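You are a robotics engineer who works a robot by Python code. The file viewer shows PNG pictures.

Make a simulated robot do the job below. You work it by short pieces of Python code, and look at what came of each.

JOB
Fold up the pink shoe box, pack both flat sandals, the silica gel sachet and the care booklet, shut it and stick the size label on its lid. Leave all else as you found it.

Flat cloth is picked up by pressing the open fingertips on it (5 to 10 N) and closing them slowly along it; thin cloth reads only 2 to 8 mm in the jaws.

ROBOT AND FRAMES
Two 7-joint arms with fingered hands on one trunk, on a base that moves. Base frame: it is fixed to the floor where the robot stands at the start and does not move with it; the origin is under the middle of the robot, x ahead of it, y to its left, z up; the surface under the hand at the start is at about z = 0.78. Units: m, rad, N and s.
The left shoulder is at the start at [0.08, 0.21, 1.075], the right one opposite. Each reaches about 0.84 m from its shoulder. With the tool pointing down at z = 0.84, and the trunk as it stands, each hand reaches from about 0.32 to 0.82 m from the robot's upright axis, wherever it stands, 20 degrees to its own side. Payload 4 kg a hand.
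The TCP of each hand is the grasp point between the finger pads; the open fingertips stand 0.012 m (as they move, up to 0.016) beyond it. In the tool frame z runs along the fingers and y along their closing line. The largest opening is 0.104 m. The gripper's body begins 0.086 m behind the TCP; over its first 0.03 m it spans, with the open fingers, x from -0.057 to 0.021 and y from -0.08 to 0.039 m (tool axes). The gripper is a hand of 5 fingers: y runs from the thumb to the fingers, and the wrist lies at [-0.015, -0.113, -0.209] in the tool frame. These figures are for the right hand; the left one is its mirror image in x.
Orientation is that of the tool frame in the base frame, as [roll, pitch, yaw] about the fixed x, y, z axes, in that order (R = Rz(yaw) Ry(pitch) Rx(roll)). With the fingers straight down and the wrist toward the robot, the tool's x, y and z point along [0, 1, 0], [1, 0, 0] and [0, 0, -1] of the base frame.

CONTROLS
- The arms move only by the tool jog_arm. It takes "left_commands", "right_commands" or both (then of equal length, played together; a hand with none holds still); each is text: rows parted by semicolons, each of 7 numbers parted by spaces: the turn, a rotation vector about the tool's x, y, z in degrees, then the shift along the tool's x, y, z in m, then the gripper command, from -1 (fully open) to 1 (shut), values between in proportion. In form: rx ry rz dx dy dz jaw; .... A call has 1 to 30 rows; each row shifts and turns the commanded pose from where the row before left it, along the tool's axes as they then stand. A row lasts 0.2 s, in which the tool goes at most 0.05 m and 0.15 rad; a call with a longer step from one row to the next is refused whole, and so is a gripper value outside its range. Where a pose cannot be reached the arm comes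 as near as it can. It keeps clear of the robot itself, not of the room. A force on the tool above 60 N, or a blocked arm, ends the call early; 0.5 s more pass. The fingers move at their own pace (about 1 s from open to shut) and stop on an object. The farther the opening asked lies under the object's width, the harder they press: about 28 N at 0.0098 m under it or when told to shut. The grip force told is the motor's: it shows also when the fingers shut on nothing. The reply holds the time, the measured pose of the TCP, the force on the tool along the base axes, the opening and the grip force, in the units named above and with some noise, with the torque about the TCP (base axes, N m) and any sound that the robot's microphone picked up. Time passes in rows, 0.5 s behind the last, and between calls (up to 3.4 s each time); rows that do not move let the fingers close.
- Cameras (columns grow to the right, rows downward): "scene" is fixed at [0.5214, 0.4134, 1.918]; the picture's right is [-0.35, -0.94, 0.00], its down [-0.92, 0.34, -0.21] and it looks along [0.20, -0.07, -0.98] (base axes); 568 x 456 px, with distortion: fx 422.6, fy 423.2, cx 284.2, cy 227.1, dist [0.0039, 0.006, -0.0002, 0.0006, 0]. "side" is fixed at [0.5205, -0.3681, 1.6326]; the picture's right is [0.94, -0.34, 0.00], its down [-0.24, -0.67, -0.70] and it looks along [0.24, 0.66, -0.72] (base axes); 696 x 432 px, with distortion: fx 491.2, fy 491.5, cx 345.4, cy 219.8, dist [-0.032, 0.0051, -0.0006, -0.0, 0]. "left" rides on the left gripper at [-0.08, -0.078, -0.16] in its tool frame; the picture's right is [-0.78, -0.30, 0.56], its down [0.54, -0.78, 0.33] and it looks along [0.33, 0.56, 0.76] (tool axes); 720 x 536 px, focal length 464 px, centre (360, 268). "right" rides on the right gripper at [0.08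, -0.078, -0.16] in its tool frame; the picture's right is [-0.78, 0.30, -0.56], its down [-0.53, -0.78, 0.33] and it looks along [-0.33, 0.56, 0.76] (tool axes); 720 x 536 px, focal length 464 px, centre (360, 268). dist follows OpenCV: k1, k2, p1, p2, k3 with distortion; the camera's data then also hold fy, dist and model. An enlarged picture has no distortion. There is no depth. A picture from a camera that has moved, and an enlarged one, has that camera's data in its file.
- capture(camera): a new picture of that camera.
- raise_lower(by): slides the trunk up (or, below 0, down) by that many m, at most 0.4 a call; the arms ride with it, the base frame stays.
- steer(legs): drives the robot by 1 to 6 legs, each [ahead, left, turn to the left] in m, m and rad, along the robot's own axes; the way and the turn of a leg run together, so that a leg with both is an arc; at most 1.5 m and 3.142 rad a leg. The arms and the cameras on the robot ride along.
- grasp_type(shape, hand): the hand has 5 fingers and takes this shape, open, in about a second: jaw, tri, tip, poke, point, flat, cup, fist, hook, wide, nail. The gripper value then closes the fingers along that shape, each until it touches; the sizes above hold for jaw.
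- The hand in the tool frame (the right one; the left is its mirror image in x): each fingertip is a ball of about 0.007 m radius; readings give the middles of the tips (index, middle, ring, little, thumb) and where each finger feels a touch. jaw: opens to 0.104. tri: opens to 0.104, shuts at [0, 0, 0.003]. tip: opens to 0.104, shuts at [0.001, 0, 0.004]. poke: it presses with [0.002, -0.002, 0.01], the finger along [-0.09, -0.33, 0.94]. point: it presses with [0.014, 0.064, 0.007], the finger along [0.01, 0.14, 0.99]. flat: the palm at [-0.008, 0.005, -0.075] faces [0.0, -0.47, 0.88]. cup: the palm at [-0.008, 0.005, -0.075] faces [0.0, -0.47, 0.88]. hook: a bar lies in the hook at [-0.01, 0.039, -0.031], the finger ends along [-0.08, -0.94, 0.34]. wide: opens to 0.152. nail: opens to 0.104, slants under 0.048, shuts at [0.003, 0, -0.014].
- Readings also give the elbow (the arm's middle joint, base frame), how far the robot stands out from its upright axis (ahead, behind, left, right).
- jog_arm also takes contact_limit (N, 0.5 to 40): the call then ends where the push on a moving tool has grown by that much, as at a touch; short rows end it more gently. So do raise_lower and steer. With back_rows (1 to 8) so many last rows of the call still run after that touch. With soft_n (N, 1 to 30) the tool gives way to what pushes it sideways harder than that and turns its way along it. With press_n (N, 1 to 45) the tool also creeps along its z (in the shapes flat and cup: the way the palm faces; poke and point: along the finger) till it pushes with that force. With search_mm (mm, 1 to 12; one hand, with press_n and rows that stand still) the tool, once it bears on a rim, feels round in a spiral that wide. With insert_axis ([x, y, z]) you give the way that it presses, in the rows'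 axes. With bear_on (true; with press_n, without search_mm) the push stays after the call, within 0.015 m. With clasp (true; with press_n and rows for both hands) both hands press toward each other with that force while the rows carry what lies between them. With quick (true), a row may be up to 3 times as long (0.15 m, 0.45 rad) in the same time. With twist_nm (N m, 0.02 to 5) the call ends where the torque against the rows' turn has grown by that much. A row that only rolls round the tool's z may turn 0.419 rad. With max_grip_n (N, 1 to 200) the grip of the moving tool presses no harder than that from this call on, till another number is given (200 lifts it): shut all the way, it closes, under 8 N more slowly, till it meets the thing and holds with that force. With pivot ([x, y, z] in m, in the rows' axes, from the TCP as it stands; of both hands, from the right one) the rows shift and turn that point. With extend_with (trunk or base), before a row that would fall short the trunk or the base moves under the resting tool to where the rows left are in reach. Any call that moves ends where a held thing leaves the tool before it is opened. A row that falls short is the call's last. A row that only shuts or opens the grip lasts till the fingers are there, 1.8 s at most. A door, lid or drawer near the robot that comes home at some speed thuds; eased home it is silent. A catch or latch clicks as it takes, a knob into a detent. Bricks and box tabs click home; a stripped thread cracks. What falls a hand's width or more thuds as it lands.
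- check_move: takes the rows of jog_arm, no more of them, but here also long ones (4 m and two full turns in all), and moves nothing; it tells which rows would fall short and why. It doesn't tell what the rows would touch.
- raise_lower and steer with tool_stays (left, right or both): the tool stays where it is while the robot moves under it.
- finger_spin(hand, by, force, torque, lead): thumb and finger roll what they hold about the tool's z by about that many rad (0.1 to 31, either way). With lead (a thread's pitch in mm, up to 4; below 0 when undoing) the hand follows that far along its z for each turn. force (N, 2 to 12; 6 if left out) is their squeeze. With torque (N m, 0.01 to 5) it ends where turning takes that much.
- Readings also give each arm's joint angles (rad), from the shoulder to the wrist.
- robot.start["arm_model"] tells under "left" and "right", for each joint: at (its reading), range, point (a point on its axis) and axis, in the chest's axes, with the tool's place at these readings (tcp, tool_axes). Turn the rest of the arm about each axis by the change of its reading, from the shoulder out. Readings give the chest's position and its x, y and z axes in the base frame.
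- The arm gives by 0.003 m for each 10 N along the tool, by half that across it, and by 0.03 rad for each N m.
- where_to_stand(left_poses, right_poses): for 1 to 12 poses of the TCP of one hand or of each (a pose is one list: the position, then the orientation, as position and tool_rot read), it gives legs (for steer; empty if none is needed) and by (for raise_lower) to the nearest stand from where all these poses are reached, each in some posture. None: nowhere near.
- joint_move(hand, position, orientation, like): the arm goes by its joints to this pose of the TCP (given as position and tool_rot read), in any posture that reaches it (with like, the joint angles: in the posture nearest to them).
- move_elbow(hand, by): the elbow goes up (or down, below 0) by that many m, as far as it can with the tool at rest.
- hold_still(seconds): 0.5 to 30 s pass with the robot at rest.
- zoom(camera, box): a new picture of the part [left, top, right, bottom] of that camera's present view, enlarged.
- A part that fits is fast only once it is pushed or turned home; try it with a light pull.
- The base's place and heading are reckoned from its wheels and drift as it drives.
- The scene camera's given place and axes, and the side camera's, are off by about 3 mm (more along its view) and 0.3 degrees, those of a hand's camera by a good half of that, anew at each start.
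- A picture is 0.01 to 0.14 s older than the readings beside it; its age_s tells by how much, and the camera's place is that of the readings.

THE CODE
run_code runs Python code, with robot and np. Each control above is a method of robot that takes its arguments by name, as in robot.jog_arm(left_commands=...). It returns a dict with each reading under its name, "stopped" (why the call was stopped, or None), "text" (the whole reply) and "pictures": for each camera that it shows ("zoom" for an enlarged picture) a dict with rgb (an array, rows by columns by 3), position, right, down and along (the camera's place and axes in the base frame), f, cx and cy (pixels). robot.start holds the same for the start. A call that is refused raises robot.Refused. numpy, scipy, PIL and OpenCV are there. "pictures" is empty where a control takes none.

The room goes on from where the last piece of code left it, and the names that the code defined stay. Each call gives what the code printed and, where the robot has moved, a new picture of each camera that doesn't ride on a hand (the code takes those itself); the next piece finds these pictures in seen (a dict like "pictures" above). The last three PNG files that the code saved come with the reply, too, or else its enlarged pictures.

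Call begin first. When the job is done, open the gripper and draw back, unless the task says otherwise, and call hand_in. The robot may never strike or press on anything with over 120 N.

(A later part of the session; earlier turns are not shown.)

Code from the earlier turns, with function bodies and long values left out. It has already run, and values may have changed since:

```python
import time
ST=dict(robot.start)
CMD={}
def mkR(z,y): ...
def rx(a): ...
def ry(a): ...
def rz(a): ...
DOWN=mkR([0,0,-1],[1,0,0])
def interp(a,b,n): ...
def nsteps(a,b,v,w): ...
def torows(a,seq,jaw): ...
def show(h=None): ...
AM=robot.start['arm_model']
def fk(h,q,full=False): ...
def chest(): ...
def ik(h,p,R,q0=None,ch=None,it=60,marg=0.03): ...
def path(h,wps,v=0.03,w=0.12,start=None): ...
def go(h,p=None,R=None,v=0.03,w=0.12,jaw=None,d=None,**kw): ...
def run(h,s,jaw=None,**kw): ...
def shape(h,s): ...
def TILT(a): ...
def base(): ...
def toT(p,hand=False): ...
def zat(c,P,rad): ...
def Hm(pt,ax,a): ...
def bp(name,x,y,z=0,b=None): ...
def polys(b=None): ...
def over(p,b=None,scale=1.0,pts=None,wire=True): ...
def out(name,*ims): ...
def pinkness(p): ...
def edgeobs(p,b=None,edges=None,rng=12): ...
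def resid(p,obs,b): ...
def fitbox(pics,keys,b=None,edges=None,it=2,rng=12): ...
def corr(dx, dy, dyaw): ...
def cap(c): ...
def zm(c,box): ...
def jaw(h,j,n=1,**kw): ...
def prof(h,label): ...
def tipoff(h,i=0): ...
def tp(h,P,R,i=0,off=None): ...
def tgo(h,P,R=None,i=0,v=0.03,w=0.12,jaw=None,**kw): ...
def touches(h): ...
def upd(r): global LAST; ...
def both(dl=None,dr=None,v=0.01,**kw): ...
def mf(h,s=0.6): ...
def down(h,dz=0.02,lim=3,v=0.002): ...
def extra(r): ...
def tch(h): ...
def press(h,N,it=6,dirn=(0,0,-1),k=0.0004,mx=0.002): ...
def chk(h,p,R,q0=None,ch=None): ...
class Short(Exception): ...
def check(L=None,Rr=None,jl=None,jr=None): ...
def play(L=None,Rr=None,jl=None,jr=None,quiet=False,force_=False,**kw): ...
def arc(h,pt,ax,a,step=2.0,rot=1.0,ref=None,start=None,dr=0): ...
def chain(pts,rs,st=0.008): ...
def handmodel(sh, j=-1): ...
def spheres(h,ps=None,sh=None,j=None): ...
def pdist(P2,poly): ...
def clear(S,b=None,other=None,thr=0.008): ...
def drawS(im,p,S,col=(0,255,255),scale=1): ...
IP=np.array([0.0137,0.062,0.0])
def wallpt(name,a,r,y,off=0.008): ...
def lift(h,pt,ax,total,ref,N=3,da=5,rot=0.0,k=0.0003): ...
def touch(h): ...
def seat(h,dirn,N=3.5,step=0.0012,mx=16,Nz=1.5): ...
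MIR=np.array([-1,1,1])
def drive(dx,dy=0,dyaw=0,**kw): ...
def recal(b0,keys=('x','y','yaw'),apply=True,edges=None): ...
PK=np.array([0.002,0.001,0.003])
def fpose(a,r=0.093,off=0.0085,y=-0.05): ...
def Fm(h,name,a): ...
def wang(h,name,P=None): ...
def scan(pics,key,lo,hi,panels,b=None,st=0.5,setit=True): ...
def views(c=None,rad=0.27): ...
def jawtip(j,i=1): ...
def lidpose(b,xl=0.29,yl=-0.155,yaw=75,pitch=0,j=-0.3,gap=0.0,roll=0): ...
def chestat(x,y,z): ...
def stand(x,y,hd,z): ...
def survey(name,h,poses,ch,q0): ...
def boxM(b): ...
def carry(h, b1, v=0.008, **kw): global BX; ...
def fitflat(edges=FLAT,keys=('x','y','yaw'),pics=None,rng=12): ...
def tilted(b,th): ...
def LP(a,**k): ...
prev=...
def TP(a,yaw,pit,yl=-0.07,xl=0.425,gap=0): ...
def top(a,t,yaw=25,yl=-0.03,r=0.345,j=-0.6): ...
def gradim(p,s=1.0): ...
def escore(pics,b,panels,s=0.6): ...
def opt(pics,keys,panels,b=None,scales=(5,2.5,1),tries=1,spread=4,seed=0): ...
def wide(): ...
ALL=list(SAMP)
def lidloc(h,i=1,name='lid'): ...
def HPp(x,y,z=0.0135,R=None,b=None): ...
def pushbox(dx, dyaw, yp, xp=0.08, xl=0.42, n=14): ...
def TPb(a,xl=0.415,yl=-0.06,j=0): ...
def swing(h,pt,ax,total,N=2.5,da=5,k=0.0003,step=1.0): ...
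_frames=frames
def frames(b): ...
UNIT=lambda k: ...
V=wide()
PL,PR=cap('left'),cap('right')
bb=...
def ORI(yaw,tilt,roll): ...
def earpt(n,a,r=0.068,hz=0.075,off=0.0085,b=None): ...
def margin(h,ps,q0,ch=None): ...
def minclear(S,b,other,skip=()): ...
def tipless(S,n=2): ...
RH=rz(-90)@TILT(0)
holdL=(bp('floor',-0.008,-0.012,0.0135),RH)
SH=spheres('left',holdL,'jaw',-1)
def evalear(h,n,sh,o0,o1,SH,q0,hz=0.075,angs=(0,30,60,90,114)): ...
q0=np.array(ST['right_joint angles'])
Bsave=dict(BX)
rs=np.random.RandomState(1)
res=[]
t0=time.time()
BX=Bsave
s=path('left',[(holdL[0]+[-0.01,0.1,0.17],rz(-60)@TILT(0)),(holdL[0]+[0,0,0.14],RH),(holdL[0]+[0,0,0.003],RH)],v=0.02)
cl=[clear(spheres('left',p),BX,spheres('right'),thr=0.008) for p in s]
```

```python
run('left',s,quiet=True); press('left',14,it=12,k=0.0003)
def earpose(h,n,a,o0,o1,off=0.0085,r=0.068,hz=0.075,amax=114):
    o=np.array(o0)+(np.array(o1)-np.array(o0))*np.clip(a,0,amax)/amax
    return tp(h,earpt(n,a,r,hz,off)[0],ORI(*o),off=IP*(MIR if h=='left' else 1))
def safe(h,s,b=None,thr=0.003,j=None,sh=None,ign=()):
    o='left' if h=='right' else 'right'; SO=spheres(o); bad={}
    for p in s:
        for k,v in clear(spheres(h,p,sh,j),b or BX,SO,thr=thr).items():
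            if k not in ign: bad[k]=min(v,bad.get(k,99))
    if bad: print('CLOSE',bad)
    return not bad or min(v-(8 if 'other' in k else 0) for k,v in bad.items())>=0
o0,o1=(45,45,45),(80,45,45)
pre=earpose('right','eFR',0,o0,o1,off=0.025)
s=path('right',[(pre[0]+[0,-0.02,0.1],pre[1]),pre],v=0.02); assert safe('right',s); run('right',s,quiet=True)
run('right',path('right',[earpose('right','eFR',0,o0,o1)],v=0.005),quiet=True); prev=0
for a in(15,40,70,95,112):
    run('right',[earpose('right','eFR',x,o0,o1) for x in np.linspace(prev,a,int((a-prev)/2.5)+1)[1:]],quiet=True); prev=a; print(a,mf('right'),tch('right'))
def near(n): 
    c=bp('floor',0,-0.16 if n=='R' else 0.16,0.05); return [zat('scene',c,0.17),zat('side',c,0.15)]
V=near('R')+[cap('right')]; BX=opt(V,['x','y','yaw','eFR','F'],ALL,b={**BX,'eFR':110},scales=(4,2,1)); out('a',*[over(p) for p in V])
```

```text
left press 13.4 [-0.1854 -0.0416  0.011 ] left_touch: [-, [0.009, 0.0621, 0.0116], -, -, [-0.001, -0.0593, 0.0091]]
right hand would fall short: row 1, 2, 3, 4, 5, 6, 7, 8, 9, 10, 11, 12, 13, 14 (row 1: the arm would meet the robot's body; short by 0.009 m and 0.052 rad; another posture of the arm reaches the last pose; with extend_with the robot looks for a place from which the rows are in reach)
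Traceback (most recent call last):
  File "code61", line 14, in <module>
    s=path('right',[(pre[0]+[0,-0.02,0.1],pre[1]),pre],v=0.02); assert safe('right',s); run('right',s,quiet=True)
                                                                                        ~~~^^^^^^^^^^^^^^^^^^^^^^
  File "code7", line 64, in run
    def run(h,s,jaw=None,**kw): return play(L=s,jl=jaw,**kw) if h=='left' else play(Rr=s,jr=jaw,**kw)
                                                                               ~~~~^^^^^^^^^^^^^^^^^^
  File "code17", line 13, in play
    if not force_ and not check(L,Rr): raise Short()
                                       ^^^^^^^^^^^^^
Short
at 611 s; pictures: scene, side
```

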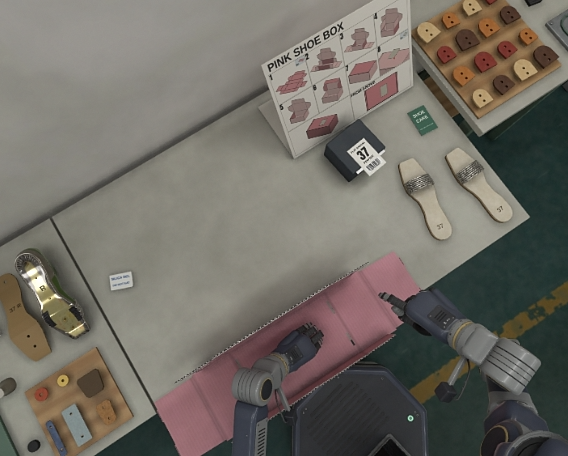

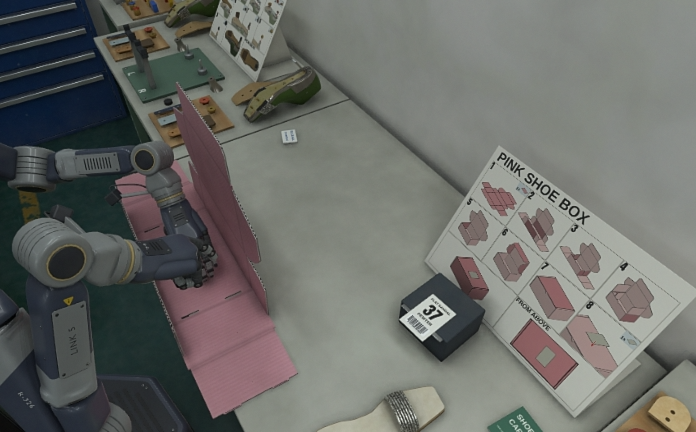

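```python
go('left',d=[0,0,0.02],v=0.005,quiet=True)
x,y,hd=base(); drive(-0.67-x,0.01-y,-hd,tool_stays='both'); show(); mf(None)
def recal2(keys=('x','y','yaw'),panels=None,apply=True,hands=('left','right')):
    global BX
    V=wide(); bs=opt(V,list(keys),panels or ALL,scales=(3,1.5,0.8)); H=[cap(h) for h in hands]; bh=opt(H,['x','y','yaw'],panels or ALL,b=bs,scales=(6,3,1.5,0.8))
    out('a',*[over(p,bh) for p in H]); dyaw=bh['yaw']-bs['yaw']; t=np.array([bh['x'],bh['y'],0])-rz(dyaw)@np.array([bs['x'],bs['y'],0]); print('corr',t,dyaw)
    if apply: corr(t[0],t[1],dyaw)
    BX=bs
recal2()
```

```text
base [-0.6698  0.0149 -0.0073] None
left p [-0.179   0.0122  0.0266] err [0. 0. 0.] 0.0deg F [-0.3 -0.2 -0.4] gap 0.103 gf 0.1 q [ 0.32  0.79 -0.99  1.25  1.16 -1.35 -0.98]
right p [-0.2186 -0.2214  0.2236] err [0. 0. 0.] 0.0deg F [ 1.   0.3 -0.5] gap 0.0959 gf 0.0 q [ 0.96  0.82 -0.83  2.14  0.77 -1.78  0.28]
opt {'x': -0.1715, 'y': 0.0256, 'yaw': -1.3} [np.float64(7.4)]
opt {'x': -0.1747, 'y': 0.0219, 'yaw': -1.0} [np.float64(2.52)]
corr [-0.0031 -0.0026  0.    ] 0.3270244813647203
at 616 s; pictures: scene, side, a.png
```

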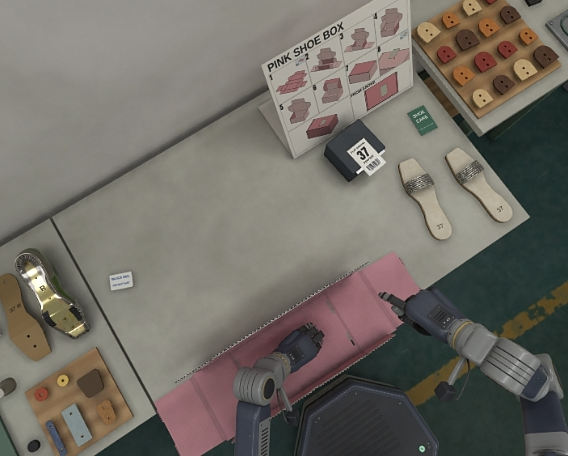

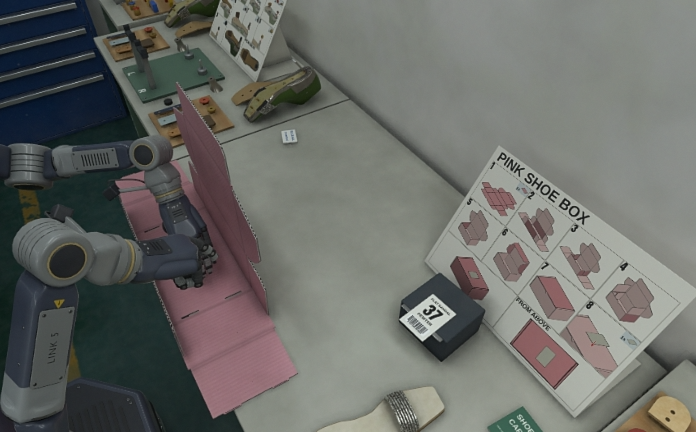

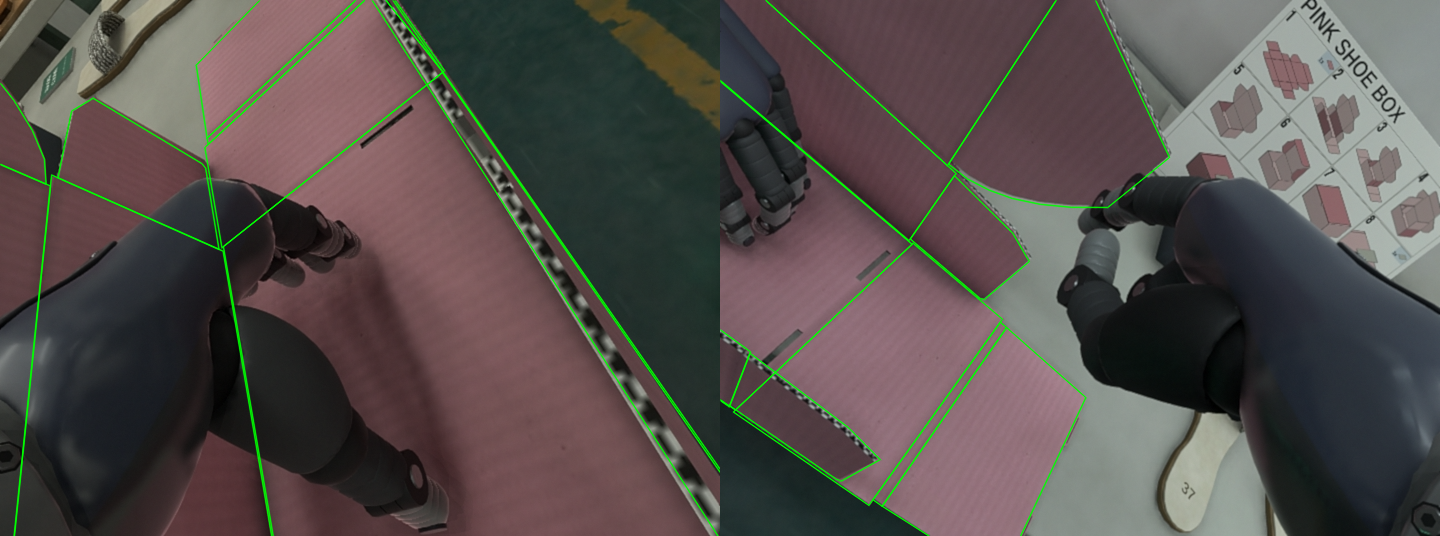

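```python
holdL=(bp('floor',-0.008,-0.012,0.0115),RH); go('left',*holdL,v=0.005,quiet=True); press('left',14,it=12,k=0.0003)
pre=earpose('right','eFR',0,o0,o1,off=0.025)
s=path('right',[(pre[0]+[0,-0.02,0.1],pre[1]),pre],v=0.02); assert safe('right',s); run('right',s,quiet=True)
run('right',path('right',[earpose('right','eFR',0,o0,o1)],v=0.005),quiet=True); prev=0
for a in(15,40,70,95,112):
    run('right',[earpose('right','eFR',x,o0,o1) for x in np.linspace(prev,a,int((a-prev)/2.5)+1)[1:]],quiet=True); prev=a; print(a,mf('right'),tch('right'))
def near(n): 
    c=bp('floor',0,-0.16 if n=='R' else 0.16,0.05); return [zat('scene',c,0.17),zat('side',c,0.15)]
V=near('R')+[cap('left')]; BX=opt(V,['x','y','yaw','eFR','F'],ALL,b={**BX,'eFR':110},scales=(4,2,1)); out('a',*[over(p) for p in V])
```

```text
left press 12.0 [-0.1853 -0.0448  0.0121] left_touch: [-, [0.008, 0.0621, 0.0112], -, -, [0.0008, -0.0602, 0.0082]]
15 [-1.28  0.08  0.69] right_touch: [[0.0107, 0.0683, 0.0052], -, -, -, -]
40 [-4.14 -1.3   0.98] right_touch: [[0.0093, 0.0694, 0.0048], -, -, -, -]
70 [-8.98 -6.27  6.26] right_touch: [[0.0112, 0.0697, 0.0054], -, -, -, -]
95 [-6.92 -4.67  5.02] right_touch: [[0.01, 0.0709, 0.0037], -, -, -, -]
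112 [ -5.41 -12.06   4.41] right_touch: [[0.0109, 0.071, 0.0051], -, -, -, -]
opt {'x': -0.1563, 'y': 0.0906, 'yaw': 2.6, 'eFR': 88.6, 'F': 87.3} [np.float64(1.26)]
at 643 s; pictures: scene, side, a.png
```

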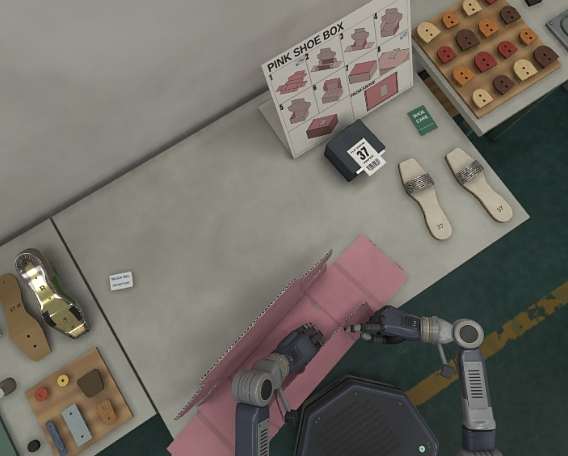

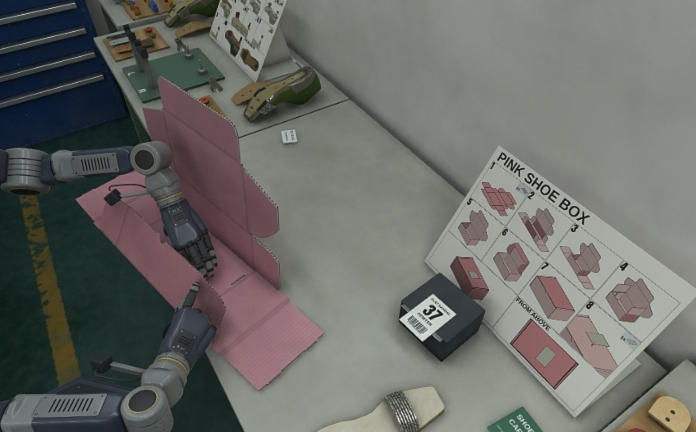

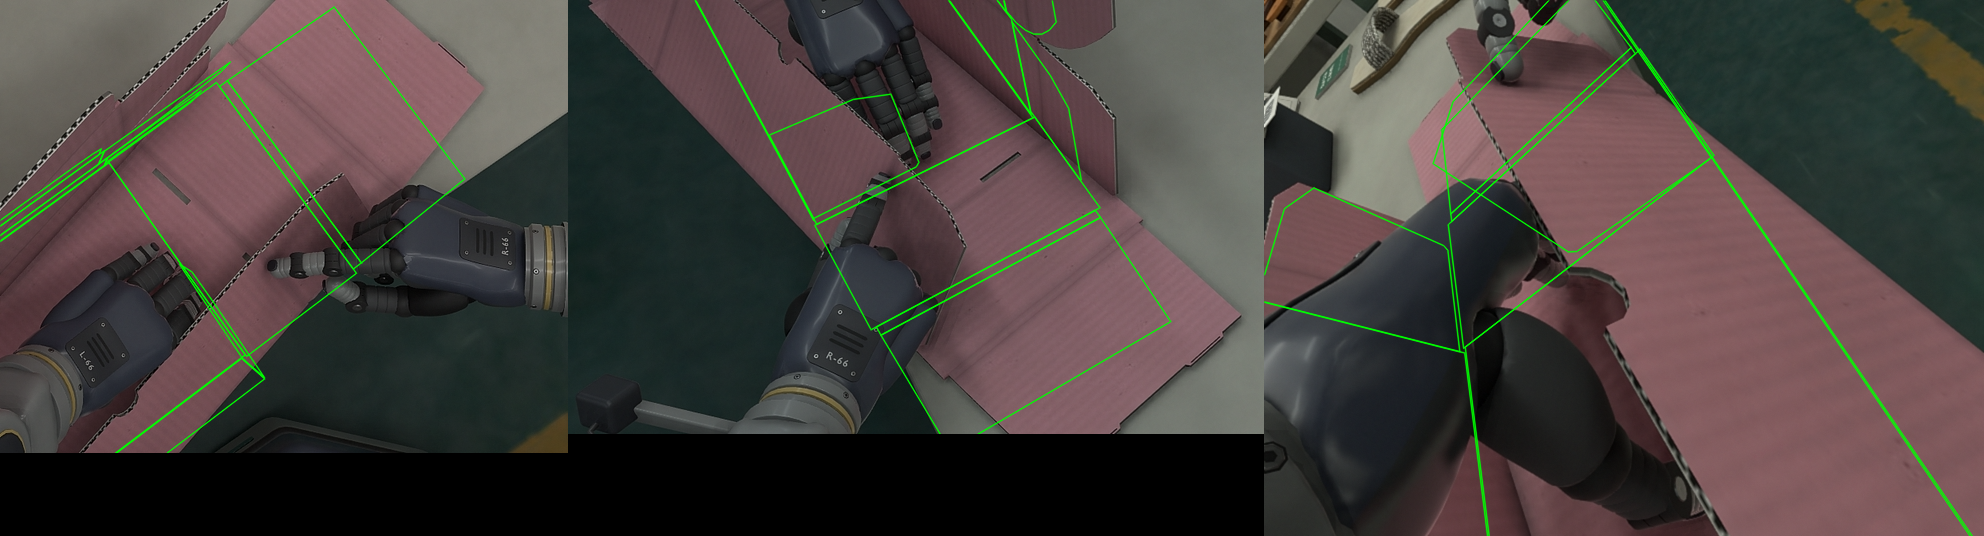

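```python
BX={**BX,'x':-0.1715,'y':0.0256,'yaw':-1.3,'eFR':0,'F':94}
run('right',[earpose('right','eFR',x,o0,o1) for x in np.linspace(112,0,24)[1:]]+path('right',[pre],start=earpose('right','eFR',0,o0,o1),v=0.01),quiet=True); print(mf(None),tch('right'),tch('left'))
V=wide(); BX=opt(V,['x','y','yaw','F','B','eFR'],ALL,b={**BX,'x':-0.16,'y':0.025,'yaw':14,'F':108},tries=4,spread=5); out('a',*[over(p,scale=1.3) for p in V])
```

```text
{'left': array([ 1.93,  1.44, 10.21]), 'right': array([ 0.2 , -0.18, -0.19])} None left_touch: [-, [0.0083, 0.0617, 0.0108], -, -, [-0.0045, -0.0613, 0.0092]]
opt {'x': -0.1835, 'y': 0.0391, 'yaw': 14.3, 'F': 98.7, 'B': 85.3, 'eFR': 0.5} [np.float64(6.61), np.float64(6.57), np.float64(5.73), np.float64(5.73)]
at 652 s; pictures: scene, side, a.png
```

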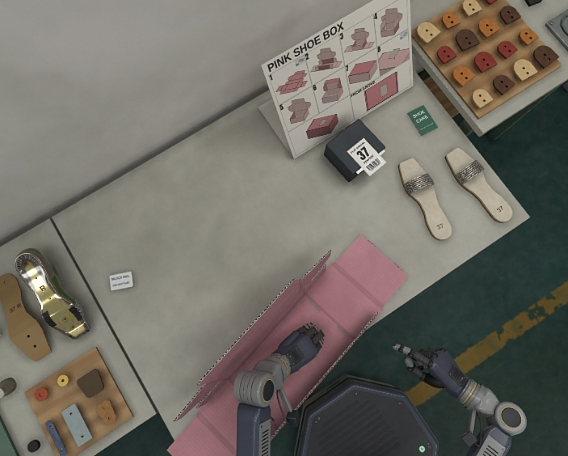

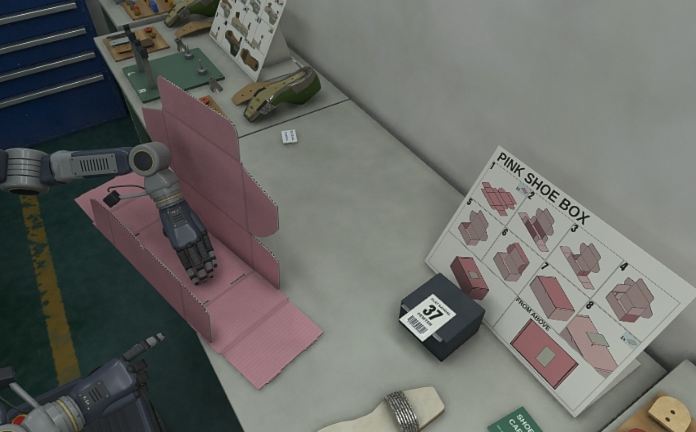

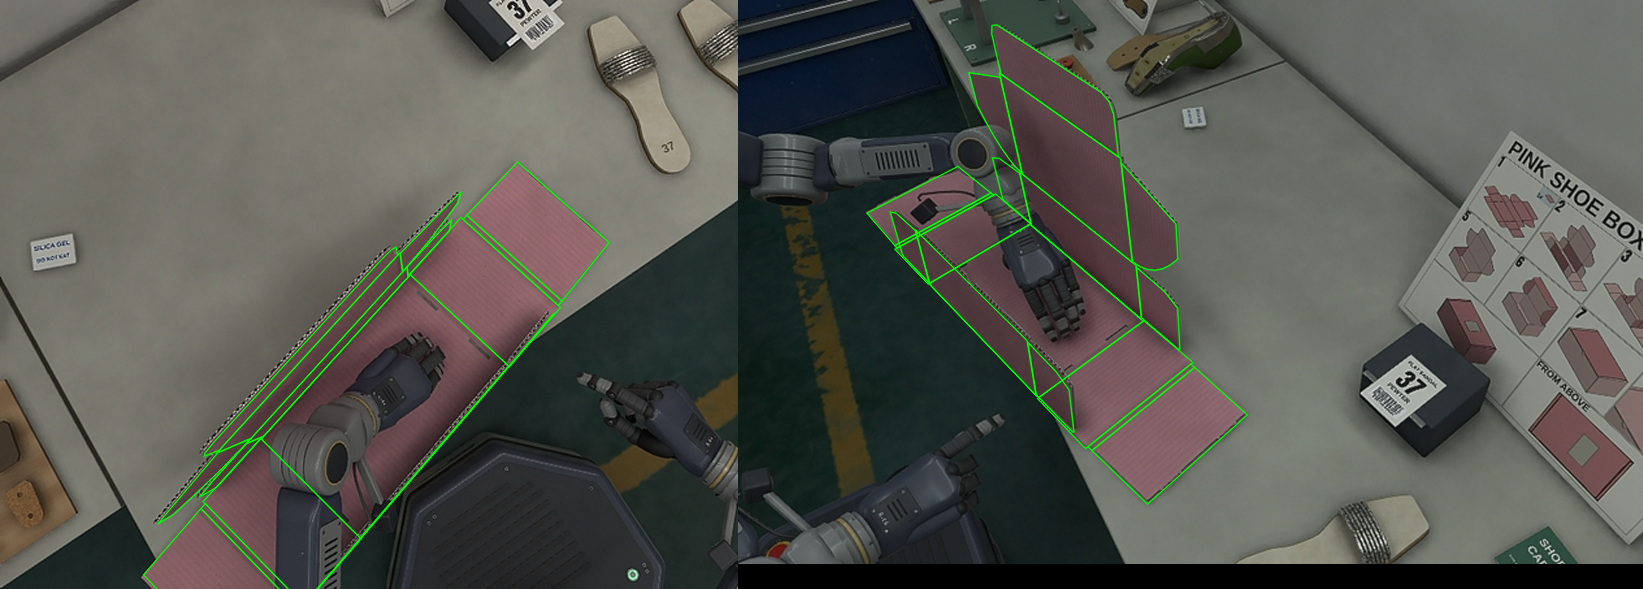

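```python
print(clear(spheres('left'),BX,thr=0.012))
go('left',d=[0,0,0.012],v=0.003,quiet=True); print(mf('left'))
def pinchF(y,j=None): return (bp('F',-0.180,y),rz(BX['yaw'])@TILT(0))
pl,pr=pinchF(0.085),pinchF(-0.085)
mid=(bp('floor',-0.02,0.03,0.15),rz(-80)@TILT(0))
s=path('left',[(CMD['left'][0]+[-0.012,0,0.02],None),mid,(pl[0]+[0,0,0.07],pl[1])],v=0.015); print(safe('left',s,thr=0.006))
run('left',s,quiet=True); jaw('left',0.1)
go('right',d=[0,-0.03,0.1],quiet=True); shape('right','jaw'); jaw('right',0.1)
s=path('right',[(pr[0]+[0,-0.04,0.08],pr[1])],v=0.02); print(safe('right',s,thr=0.006)); run('right',s,quiet=True)
V=wide(); BX=opt(V,['x','y','yaw','F','B'],ALL); out('a',*[over(p) for p in V])
pl,pr=pinchF(0.115),pinchF(-0.115); print(clear(spheres('left',pl),BX,spheres('right',pr)))
```

```text
{'wrist/lid': 10, 'wrist/fL': 12, 'index/floor': -5, 'index/table': -4, 'middle/floor': -6, 'middle/table': -5, 'ring/floor': -2, 'ring/table': -1, 'thumb/floor': -4, 'thumb/table': -3}
[ 0.11 -0.31 -0.18]
True
CLOSE {'cam/other.cam': -12}
False
opt {'x': -0.184, 'y': 0.04, 'yaw': 14.3, 'F': 103.2, 'B': 85.2} [np.float64(6.46)]
{'cam/other.cam': 6}
at 673 s; pictures: scene, side, a.png
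```

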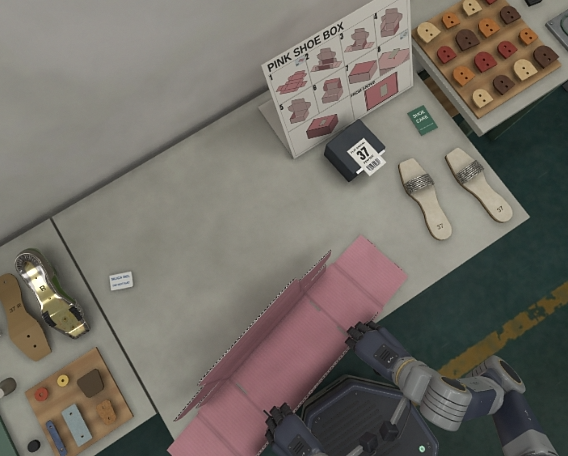

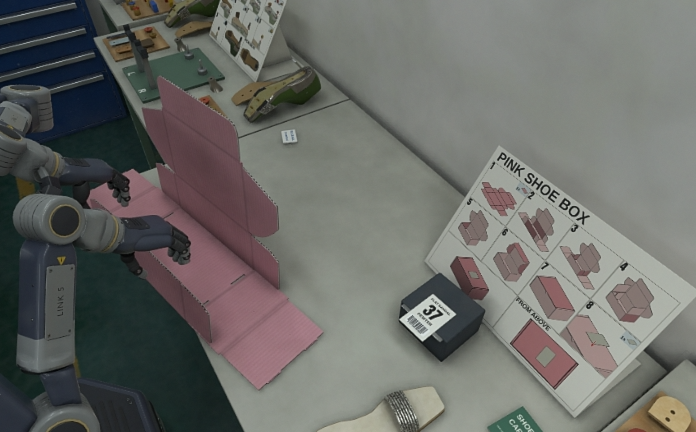

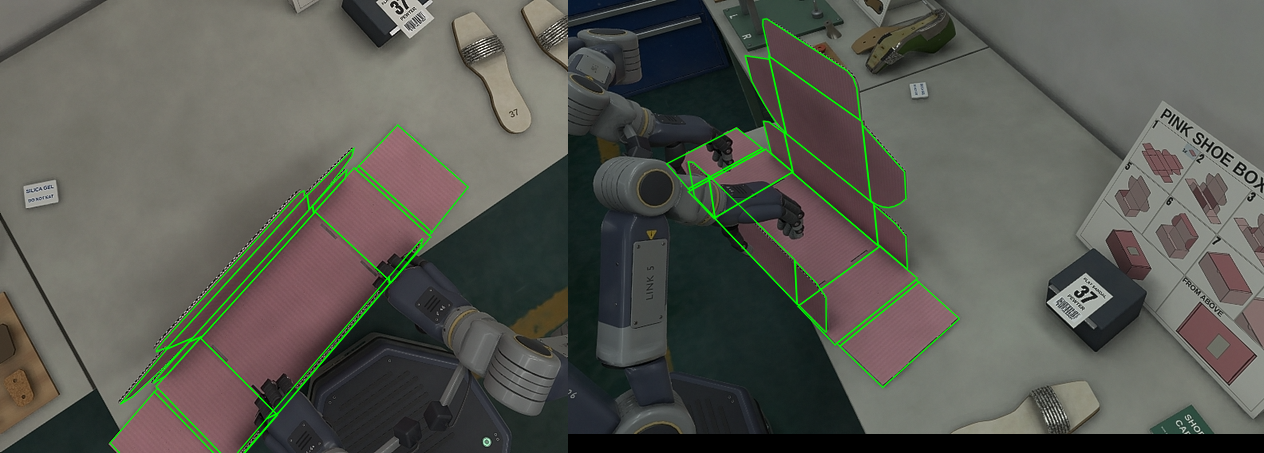

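```python
def pinchF(y): return (bp('F',-0.180,y),rz(BX['yaw'])@TILT(-3))
pl,pr=pinchF(0.125),pinchF(-0.125); print(clear(spheres('left',pl),BX,spheres('right',pr)))
play(L=path('left',[(pl[0]+[0,0,0.06],pl[1]),pl],v=0.012),Rr=path('right',[(pr[0]+[0,0,0.06],pr[1]),pr],v=0.012),quiet=True)
play(L=[pl],Rr=[pr],jl=1.0,jr=1.0,max_grip_n=8,quiet=True); print(mf(None))
both([0,0,0.001],[0,0,0.001],quiet=True); print(mf(None))
def carry2(b1,v=0.005,hands=('left','right')):
    global BX
    M0=boxM(BX); seq={}; n=0; rel={}
    for h in hands:
        H=np.eye(4); H[:3,:3]=CMD[h][1]; H[:3,3]=CMD[h][0]; rel[h]=np.linalg.inv(M0)@H; E=boxM(b1)@rel[h]; n=max(n,nsteps(CMD[h],(E[:3,3],E[:3,:3]),v,0.02))
    for h in hands:
        seq[h]=[]
        for i in range(1,n+1):
            E=boxM({k:BX[k]+(b1[k]-BX[k])*i/n for k in BX})@rel[h]; seq[h].append((E[:3,3],E[:3,:3]))
    r=play(L=seq.get('left'),Rr=seq.get('right'),quiet=True); BX=dict(b1); return r
carry2({**BX,'x':-0.135,'y':0.0,'yaw':0}); print(mf(None))
both([-0.008,0,0],[-0.008,0,0],v=0.004,quiet=True)
play(L=[CMD['left']],Rr=[CMD['right']],jl=0.1,jr=0.1,quiet=True); both([0,0.03,0.07],[0,-0.03,0.07],v=0.015,quiet=True)
V=wide(); BX=opt(V,['x','y','yaw','F','B'],ALL,tries=2); out('a',*[over(p) for p in V])
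```

```text
{}
{'left': array([-0.13,  0.25,  0.1 ]), 'right': array([-0.65,  0.02,  0.46])}
{'left': array([-0.04,  0.76, -0.19]), 'right': array([ 0.05, -0.54,  0.32])}
{'left': array([ 0.21, -2.46, -0.84]), 'right': array([-0.1 ,  2.26,  0.37])}
opt {'x': -0.1322, 'y': 0.001, 'yaw': 0.4, 'F': 95.2, 'B': 84.5} [np.float64(7.42), np.float64(5.64)]
at 688 s; pictures: scene, side, a.png
```

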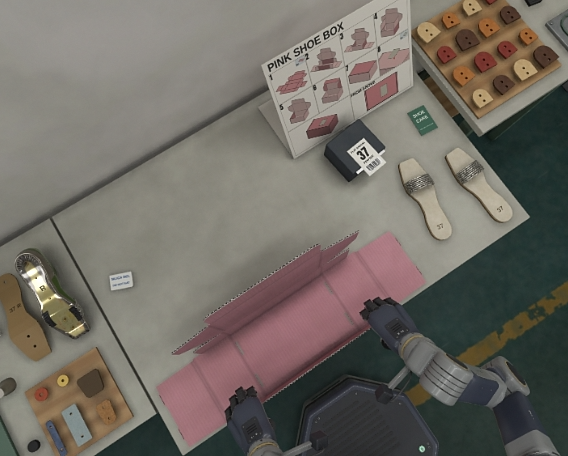

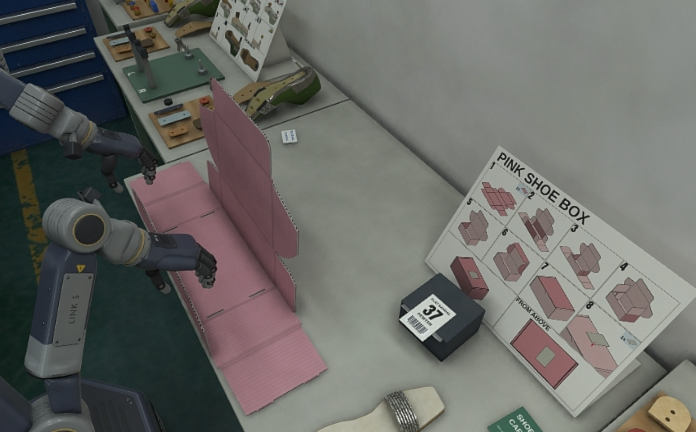

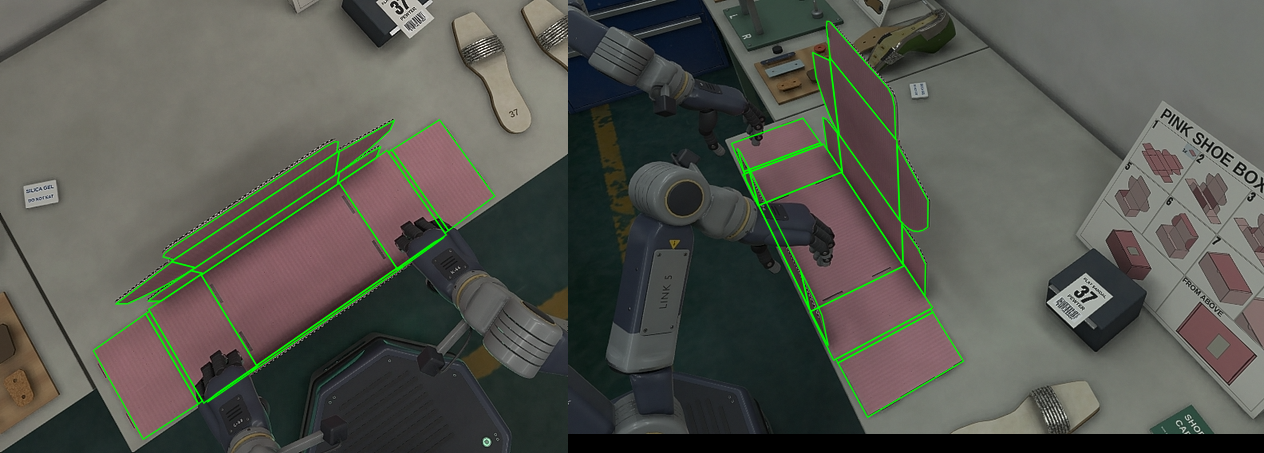

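```python
go('right',d=[0,-0.12,0.03],quiet=True); shape('right','point'); jaw('left',0.0)
holdL=(bp('floor',-0.037,-0.072,0.0135),rz(BX['yaw'])@TILT(0)); SH=spheres('left',holdL,'jaw',0)
print(clear(SH,{**BX,'F':90,'eFR':113},thr=0.015)); chk('left',*holdL)
Bsave=dict(BX); BX['F']=90; q0=np.array(ST['right_joint angles'])
for o0,o1 in [((45,45,45),(80,45,45)),((60,55,60),(85,55,60)),((65,60,75),(90,60,75)),((75,55,60),(95,50,45)),((70,30,20),(100,30,10)),((80,60,90),(95,60,80))]:
    print(o0,o1,evalear('right','eFR','point',o0,o1,SH,q0,hz=0.065))
BX=Bsave
```

```text
{'palm/F': 10, 'index/floor': 2, 'index/table': 3, 'middle/floor': 1, 'middle/table': 3, 'ring/floor': 5, 'ring/table': 7, 'thumb/floor': 2, 'thumb/F': 0, 'thumb/table': 4}
left ik [-0.02  1.01 -1.5   1.32  0.37 -1.38  1.45] err 0.000 0.0
(45, 45, 45) (80, 45, 45) (('thumb/eFR', 12), 0.61)
(60, 55, 60) (85, 55, 60) (('thumb/eFR', 11), 0.59)
(65, 60, 75) (90, 60, 75) (('thumb/eFR', 11), 0.59)
(75, 55, 60) (95, 50, 45) (('shaft', 17), 0.36)
(70, 30, 20) (100, 30, 10) (('shaft', 14), 0.31)
(80, 60, 90) (95, 60, 80) (('thumb/eFR', 12), 0.4)
at 692 s; pictures: scene, side
```

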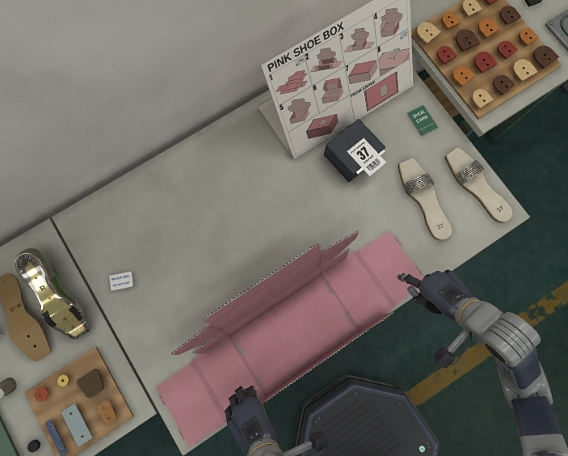

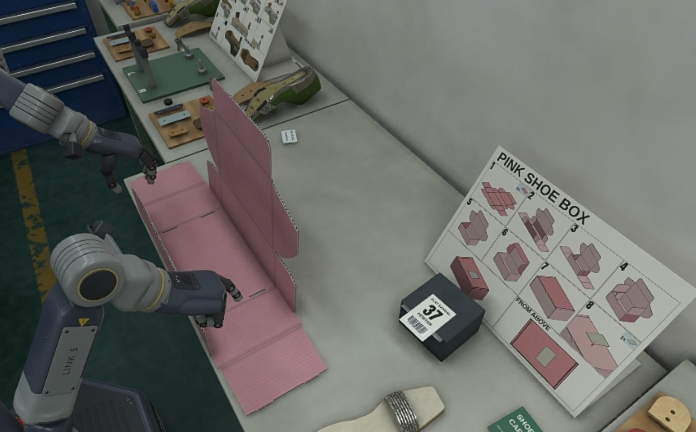

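```python
s=path('left',[(bp('floor',-0.018,-0.0,0.15),holdL[1]),(bp('floor',-0.018,-0.072,0.14),None),(bp('floor',-0.018,-0.072,0.018),None)],v=0.015); assert safe('left',s,thr=0.004); run('left',s,quiet=True)
go('left',holdL[0]+[0,0,0.003],v=0.003,quiet=True); print(mf('left'),tch('left')); press('left',15,it=12,k=0.0003)
V=near('R'); BX=opt(V,['x','y','yaw','F'],ALL,b={**BX,'F':91},scales=(3,1.5,0.8))
o0,o1=(50,50,55),(85,50,50); EK=dict(r=0.07,hz=0.062)
pre=earpose('right','eFR',0,o0,o1,off=0.025,**EK)
s=path('right',[(pre[0]+[-0.01,-0.06,0.1],pre[1]),pre],v=0.02); assert safe('right',s); run('right',s,quiet=True)
def foldear(h,n,a0,a1,o0,o1,lim=5,st=20,**EK):
    A=list(np.linspace(a0,a1,int(np.ceil(abs(a1-a0)/st))+1))
    for p,a in zip(A[:-1],A[1:]):
        r=run(h,[earpose(h,n,x,o0,o1,**EK) for x in np.linspace(p,a,int(abs(a-p)/3)+2)[1:]],quiet=True,contact_limit=lim); F=mf(h); print(round(a),F,tch(h))
        if r['stopped'] or np.linalg.norm(F)>lim: return False
    return True
run('right',path('right',[earpose('right','eFR',0,o0,o1,**EK)],v=0.005),quiet=True)
foldear('right','eFR',0,36,o0,o1,st=12,**EK)
V=near('R'); BX=opt(V,['x','y','yaw','eFR','F'],ALL,b={**BX,'eFR':30},scales=(4,2,1),tries=2); out('a',*[over(p) for p in V])
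```

```text
[ 0.2  -0.07  0.09] None
left press 13.0 [-0.1369 -0.0794  0.0109] left_touch: [[-0.0092, 0.0347, 0.0126], [0.0101, 0.032, 0.0115], -, -, [-0.0024, -0.0391, 0.0124]]
opt {'x': -0.1359, 'y': 0.0006, 'yaw': -0.6, 'F': 92.4} [np.float64(3.51)]
12 [-0.61  0.17  0.01] right_touch: [[0.0106, 0.0681, 0.0057], -, -, -, -]
24 [-1.25 -0.2  -0.33] right_touch: [[0.01, 0.069, 0.0052], -, -, -, -]
36 [-1.13 -0.29  0.19] right_touch: [[0.0193, 0.0679, 0.0056], -, -, -, -]
opt {'x': -0.1361, 'y': 0.0004, 'yaw': -0.5, 'eFR': 35.0, 'F': 93.7} [np.float64(3.52), np.float64(3.14)]
at 718 s; pictures: scene, side, a.png
```

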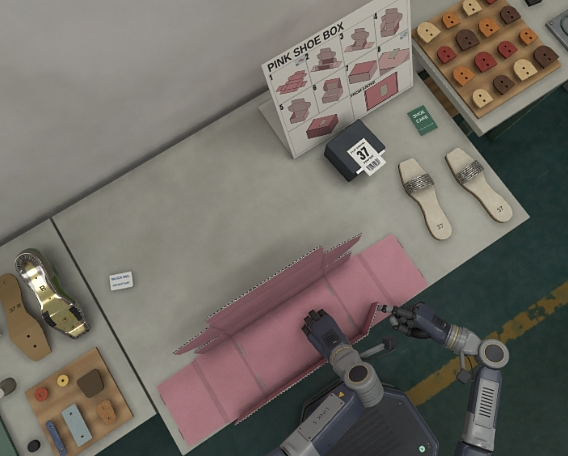

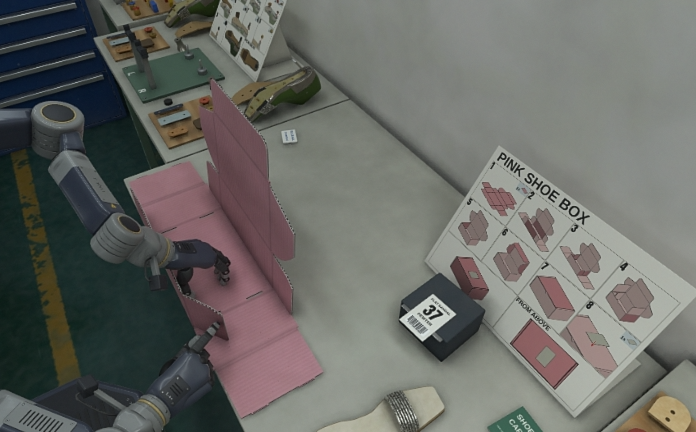

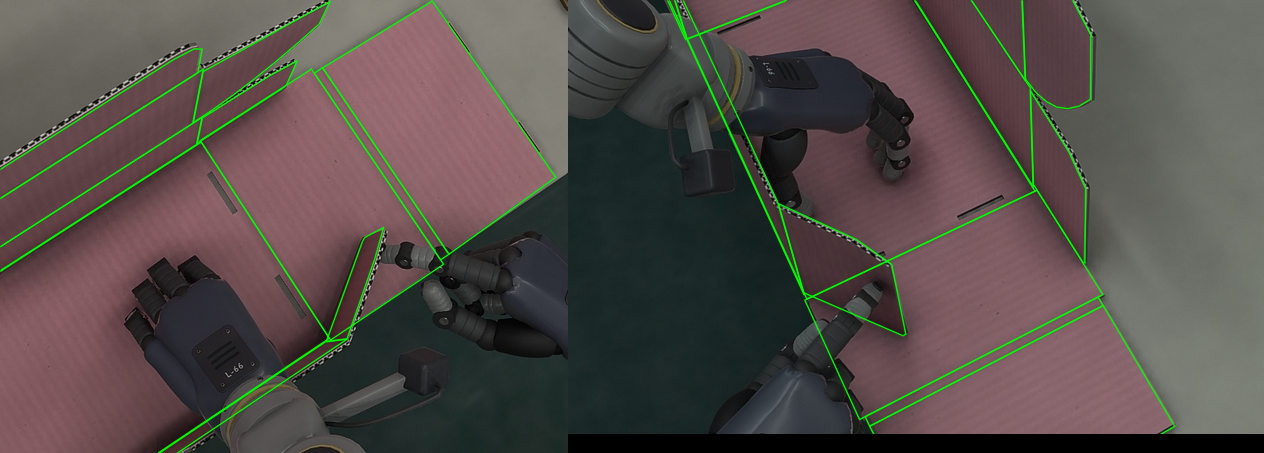

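```python
BX['F']=92.5
ok=foldear('right','eFR',36,113,o0,o1,st=15,**EK)
V=near('R'); BX=opt(V,['x','y','yaw','eFR','F'],ALL,b={**BX,'eFR':110},scales=(4,2,1),tries=2); out('a',*[over(p) for p in V])
if ok:
    mf(None,3); run('right',[earpose('right','eFR',x,o0,o1,**EK) for x in np.linspace(113,60,14)[1:]],quiet=True); mf(None,2)
    V=near('R'); BX=opt(V,['x','y','yaw','eFR','F'],ALL,b={**BX,'eFR':88},scales=(4,2,1),tries=3,spread=6); out('b',*[over(p) for p in V])
```

```text
49 [-0.34 -0.67 -0.07] right_touch: [[0.0184, 0.0693, 0.0049], -, -, -, -]
62 [-2.35 -1.89  0.77] right_touch: [[0.0176, 0.0677, 0.0056], -, -, -, -]
74 [-0.88 -1.64  0.38] right_touch: [[0.019, 0.0681, 0.0049], -, -, -, -]
87 [-0.12 -0.31  0.  ] right_touch: [[0.019, 0.0669, 0.0043], -, -, -, -]
100 [-0.25 -0.87  0.11] right_touch: [[0.0184, 0.0681, 0.0045], -, -, -, -]
113 [ 0.56 -0.49 -0.16] right_touch: [[0.0189, 0.0679, 0.0049], -, -, -, -]
opt {'x': -0.1359, 'y': 0.0005, 'yaw': -0.5, 'eFR': 111.4, 'F': 92.8} [np.float64(3.22), np.float64(3.22)]
opt {'x': -0.1356, 'y': 0.0007, 'yaw': -0.6, 'eFR': 84.6, 'F': 92.4} [np.float64(3.31), np.float64(3.31), np.float64(2.85)]
at 739 s; pictures: scene, side, a.png, b.png
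```

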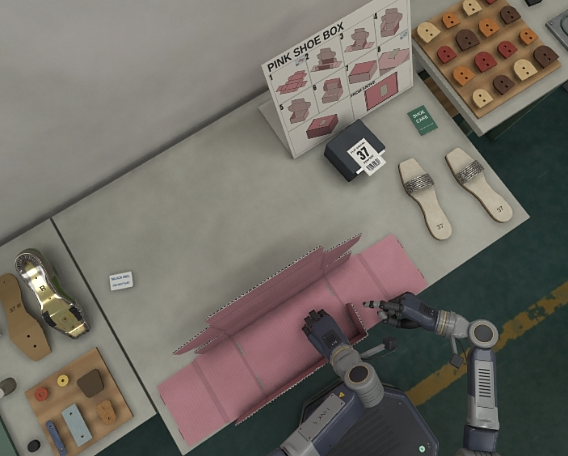

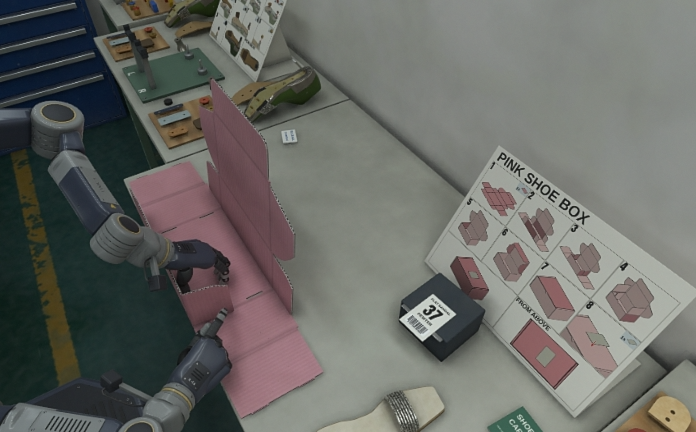

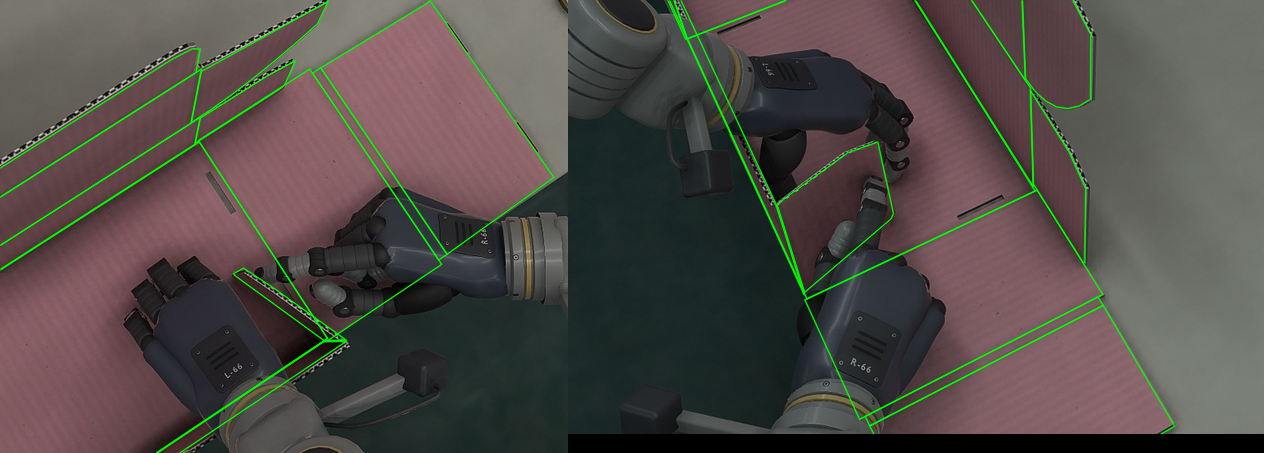

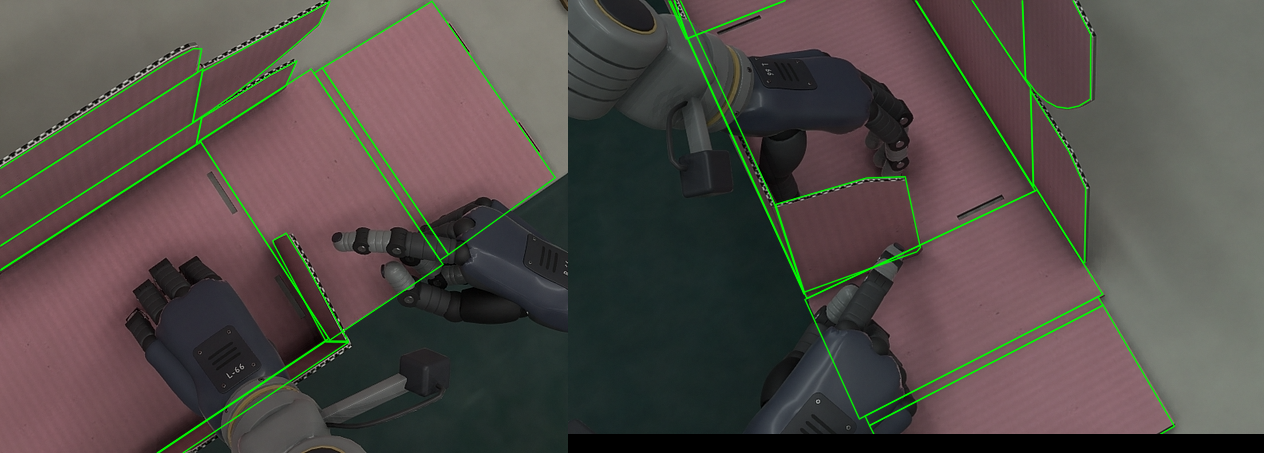

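```python
go('right',d=[0,-0.05,0.02],v=0.015,quiet=True)
go('left',d=[0,0,0.012],v=0.003,quiet=True)
holdL=(bp('floor',0.027,-0.072,0.0135),rz(BX['yaw'])@TILT(0)); SH=spheres('left',holdL,'jaw',0); print(clear(SH,{**BX,'B':89,'eBR':113},thr=0.015))
go('left',holdL[0]+[0,0,0.005],v=0.008,quiet=True); press('left',15,it=12,k=0.0003)
Bsave=dict(BX); BX['B']=89; q0=np.array(ST['right_joint angles']); res=[]; rs=np.random.RandomState(2)
for i in range(60):
    o0=(rs.uniform(100,120),rs.uniform(62,80),rs.uniform(65,100)); o1=(rs.uniform(70,115),rs.uniform(30,65),rs.uniform(-10,50)); hz=0.065
    mc,mm=evalear('right','eBR','point',o0,o1,SH,q0,hz=hz); res.append((min(mc[1],mm*60),mc,mm,np.round(o0),np.round(o1),hz))
res.sort(key=lambda r:-r[0]); [print(r) for r in res[:5]]; BX=Bsave
```

```text
{'index/floor': 2, 'index/B': 14, 'index/table': 3, 'middle/floor': 1, 'middle/B': 1, 'middle/table': 3, 'ring/floor': 5, 'ring/B': 9, 'ring/table': 7, 'thumb/floor': 2, 'thumb/table': 4}
left press 15.2 [-0.0773 -0.0792  0.0122] left_touch: [-, [0.0088, 0.0312, 0.0117], -, -, [-0.0044, -0.0383, 0.0124]]
(7, ('shaft', 7), 0.22, array([107.,  71.,  91.]), array([109.,  45.,  41.]), 0.065)
(3, ('wrist/table', 3), 0.21, array([108.,  72.,  96.]), array([100.,  59.,  46.]), 0.065)
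(3, ('thumb/eFR', 3), 0.07, array([113.,  69.,  98.]), array([99., 44., 41.]), 0.065)
(2, ('thumb/eFR', 2), 0.38, array([108.,  65.,  92.]), array([91., 39., 32.]), 0.065)
(2, ('thumb/eFR', 2), 0.41, array([106.,  64.,  89.]), array([99., 41., 43.]), 0.065)
at 750 s; pictures: scene, side
```

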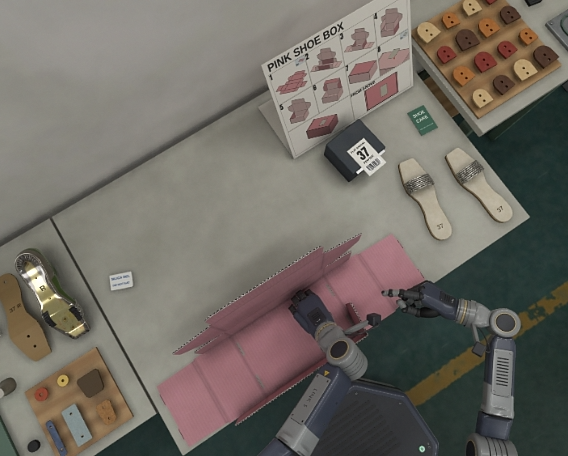

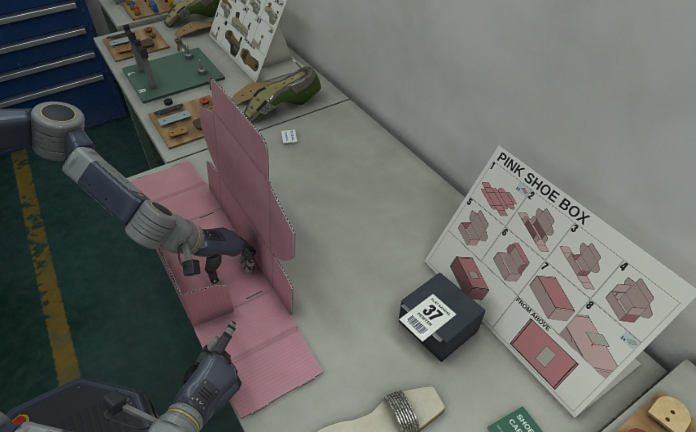

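```python
def earpose(h,n,a,o0,o1,off=0.0085,r=0.068,hz=0.075,amax=114,om=None):
    K=[o0,o1] if om is None else [o0,om,o1]; A=[0,amax] if om is None else [0,50,amax]
    o=[np.interp(a,A,[k[i] for k in K]) for i in range(3)]
    if h=='left': o=[-o[0],o[1],-o[2]]
    return tp(h,earpt(n,a,r,hz,off)[0],ORI(*o),off=IP*(MIR if h=='left' else 1))
V=near('R'); BX=opt(V,['x','y','yaw','B','eFR'],ALL,scales=(3,1.5,0.8)); Bm=BX['B']; BX['B']=89
o0,o1=(105,67,90),(100,35,15); EK=dict(r=0.07,hz=0.065,om=(102,55,65)); SH=spheres('left',holdL,'jaw',0); q=q0
for a in range(0,115,14):
    ps=earpose('right','eBR',a,o0,o1,**EK); m,q=margin('right',ps,q); print(a,round(m,2),clear(tipless(spheres('right',ps),3),{**BX,'eBR':a},SH,thr=0.009))
pre=earpose('right','eBR',0,o0,o1,off=0.024,**EK); pre2=(pre[0]+[0,-0.05,0.015],pre[1])
s=path('right',[(CMD['right'][0]+[0.02,-0.04,0.03],None),pre2,pre],v=0.015); print(safe('right',s,b={**BX,'B':Bm},thr=0.005),check(Rr=s))
```

```text
opt {'x': -0.136, 'y': 0.0002, 'yaw': -0.5, 'B': 84.5, 'eFR': 84.9} [np.float64(3.2)]
0 0.38 {'index/eBR': -1}
14 0.45 {'index/eBR': 3}
28 0.48 {'index/eBR': 7}
42 0.47 {}
56 0.44 {}
70 0.4 {}
84 0.35 {}
98 0.28 {}
112 0.03 {}
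right hand would fall short: row 12 (row 12: joint 4 at its end (1 is at the shoulder); short by 0.004 m and 0.017 rad; another posture of the arm reaches the last pose; with extend_with the robot looks for a place from which the rows are in reach)
True False
at 750 s; pictures: scene, side, 1232_zoom.png, 1233_zoom.png
```

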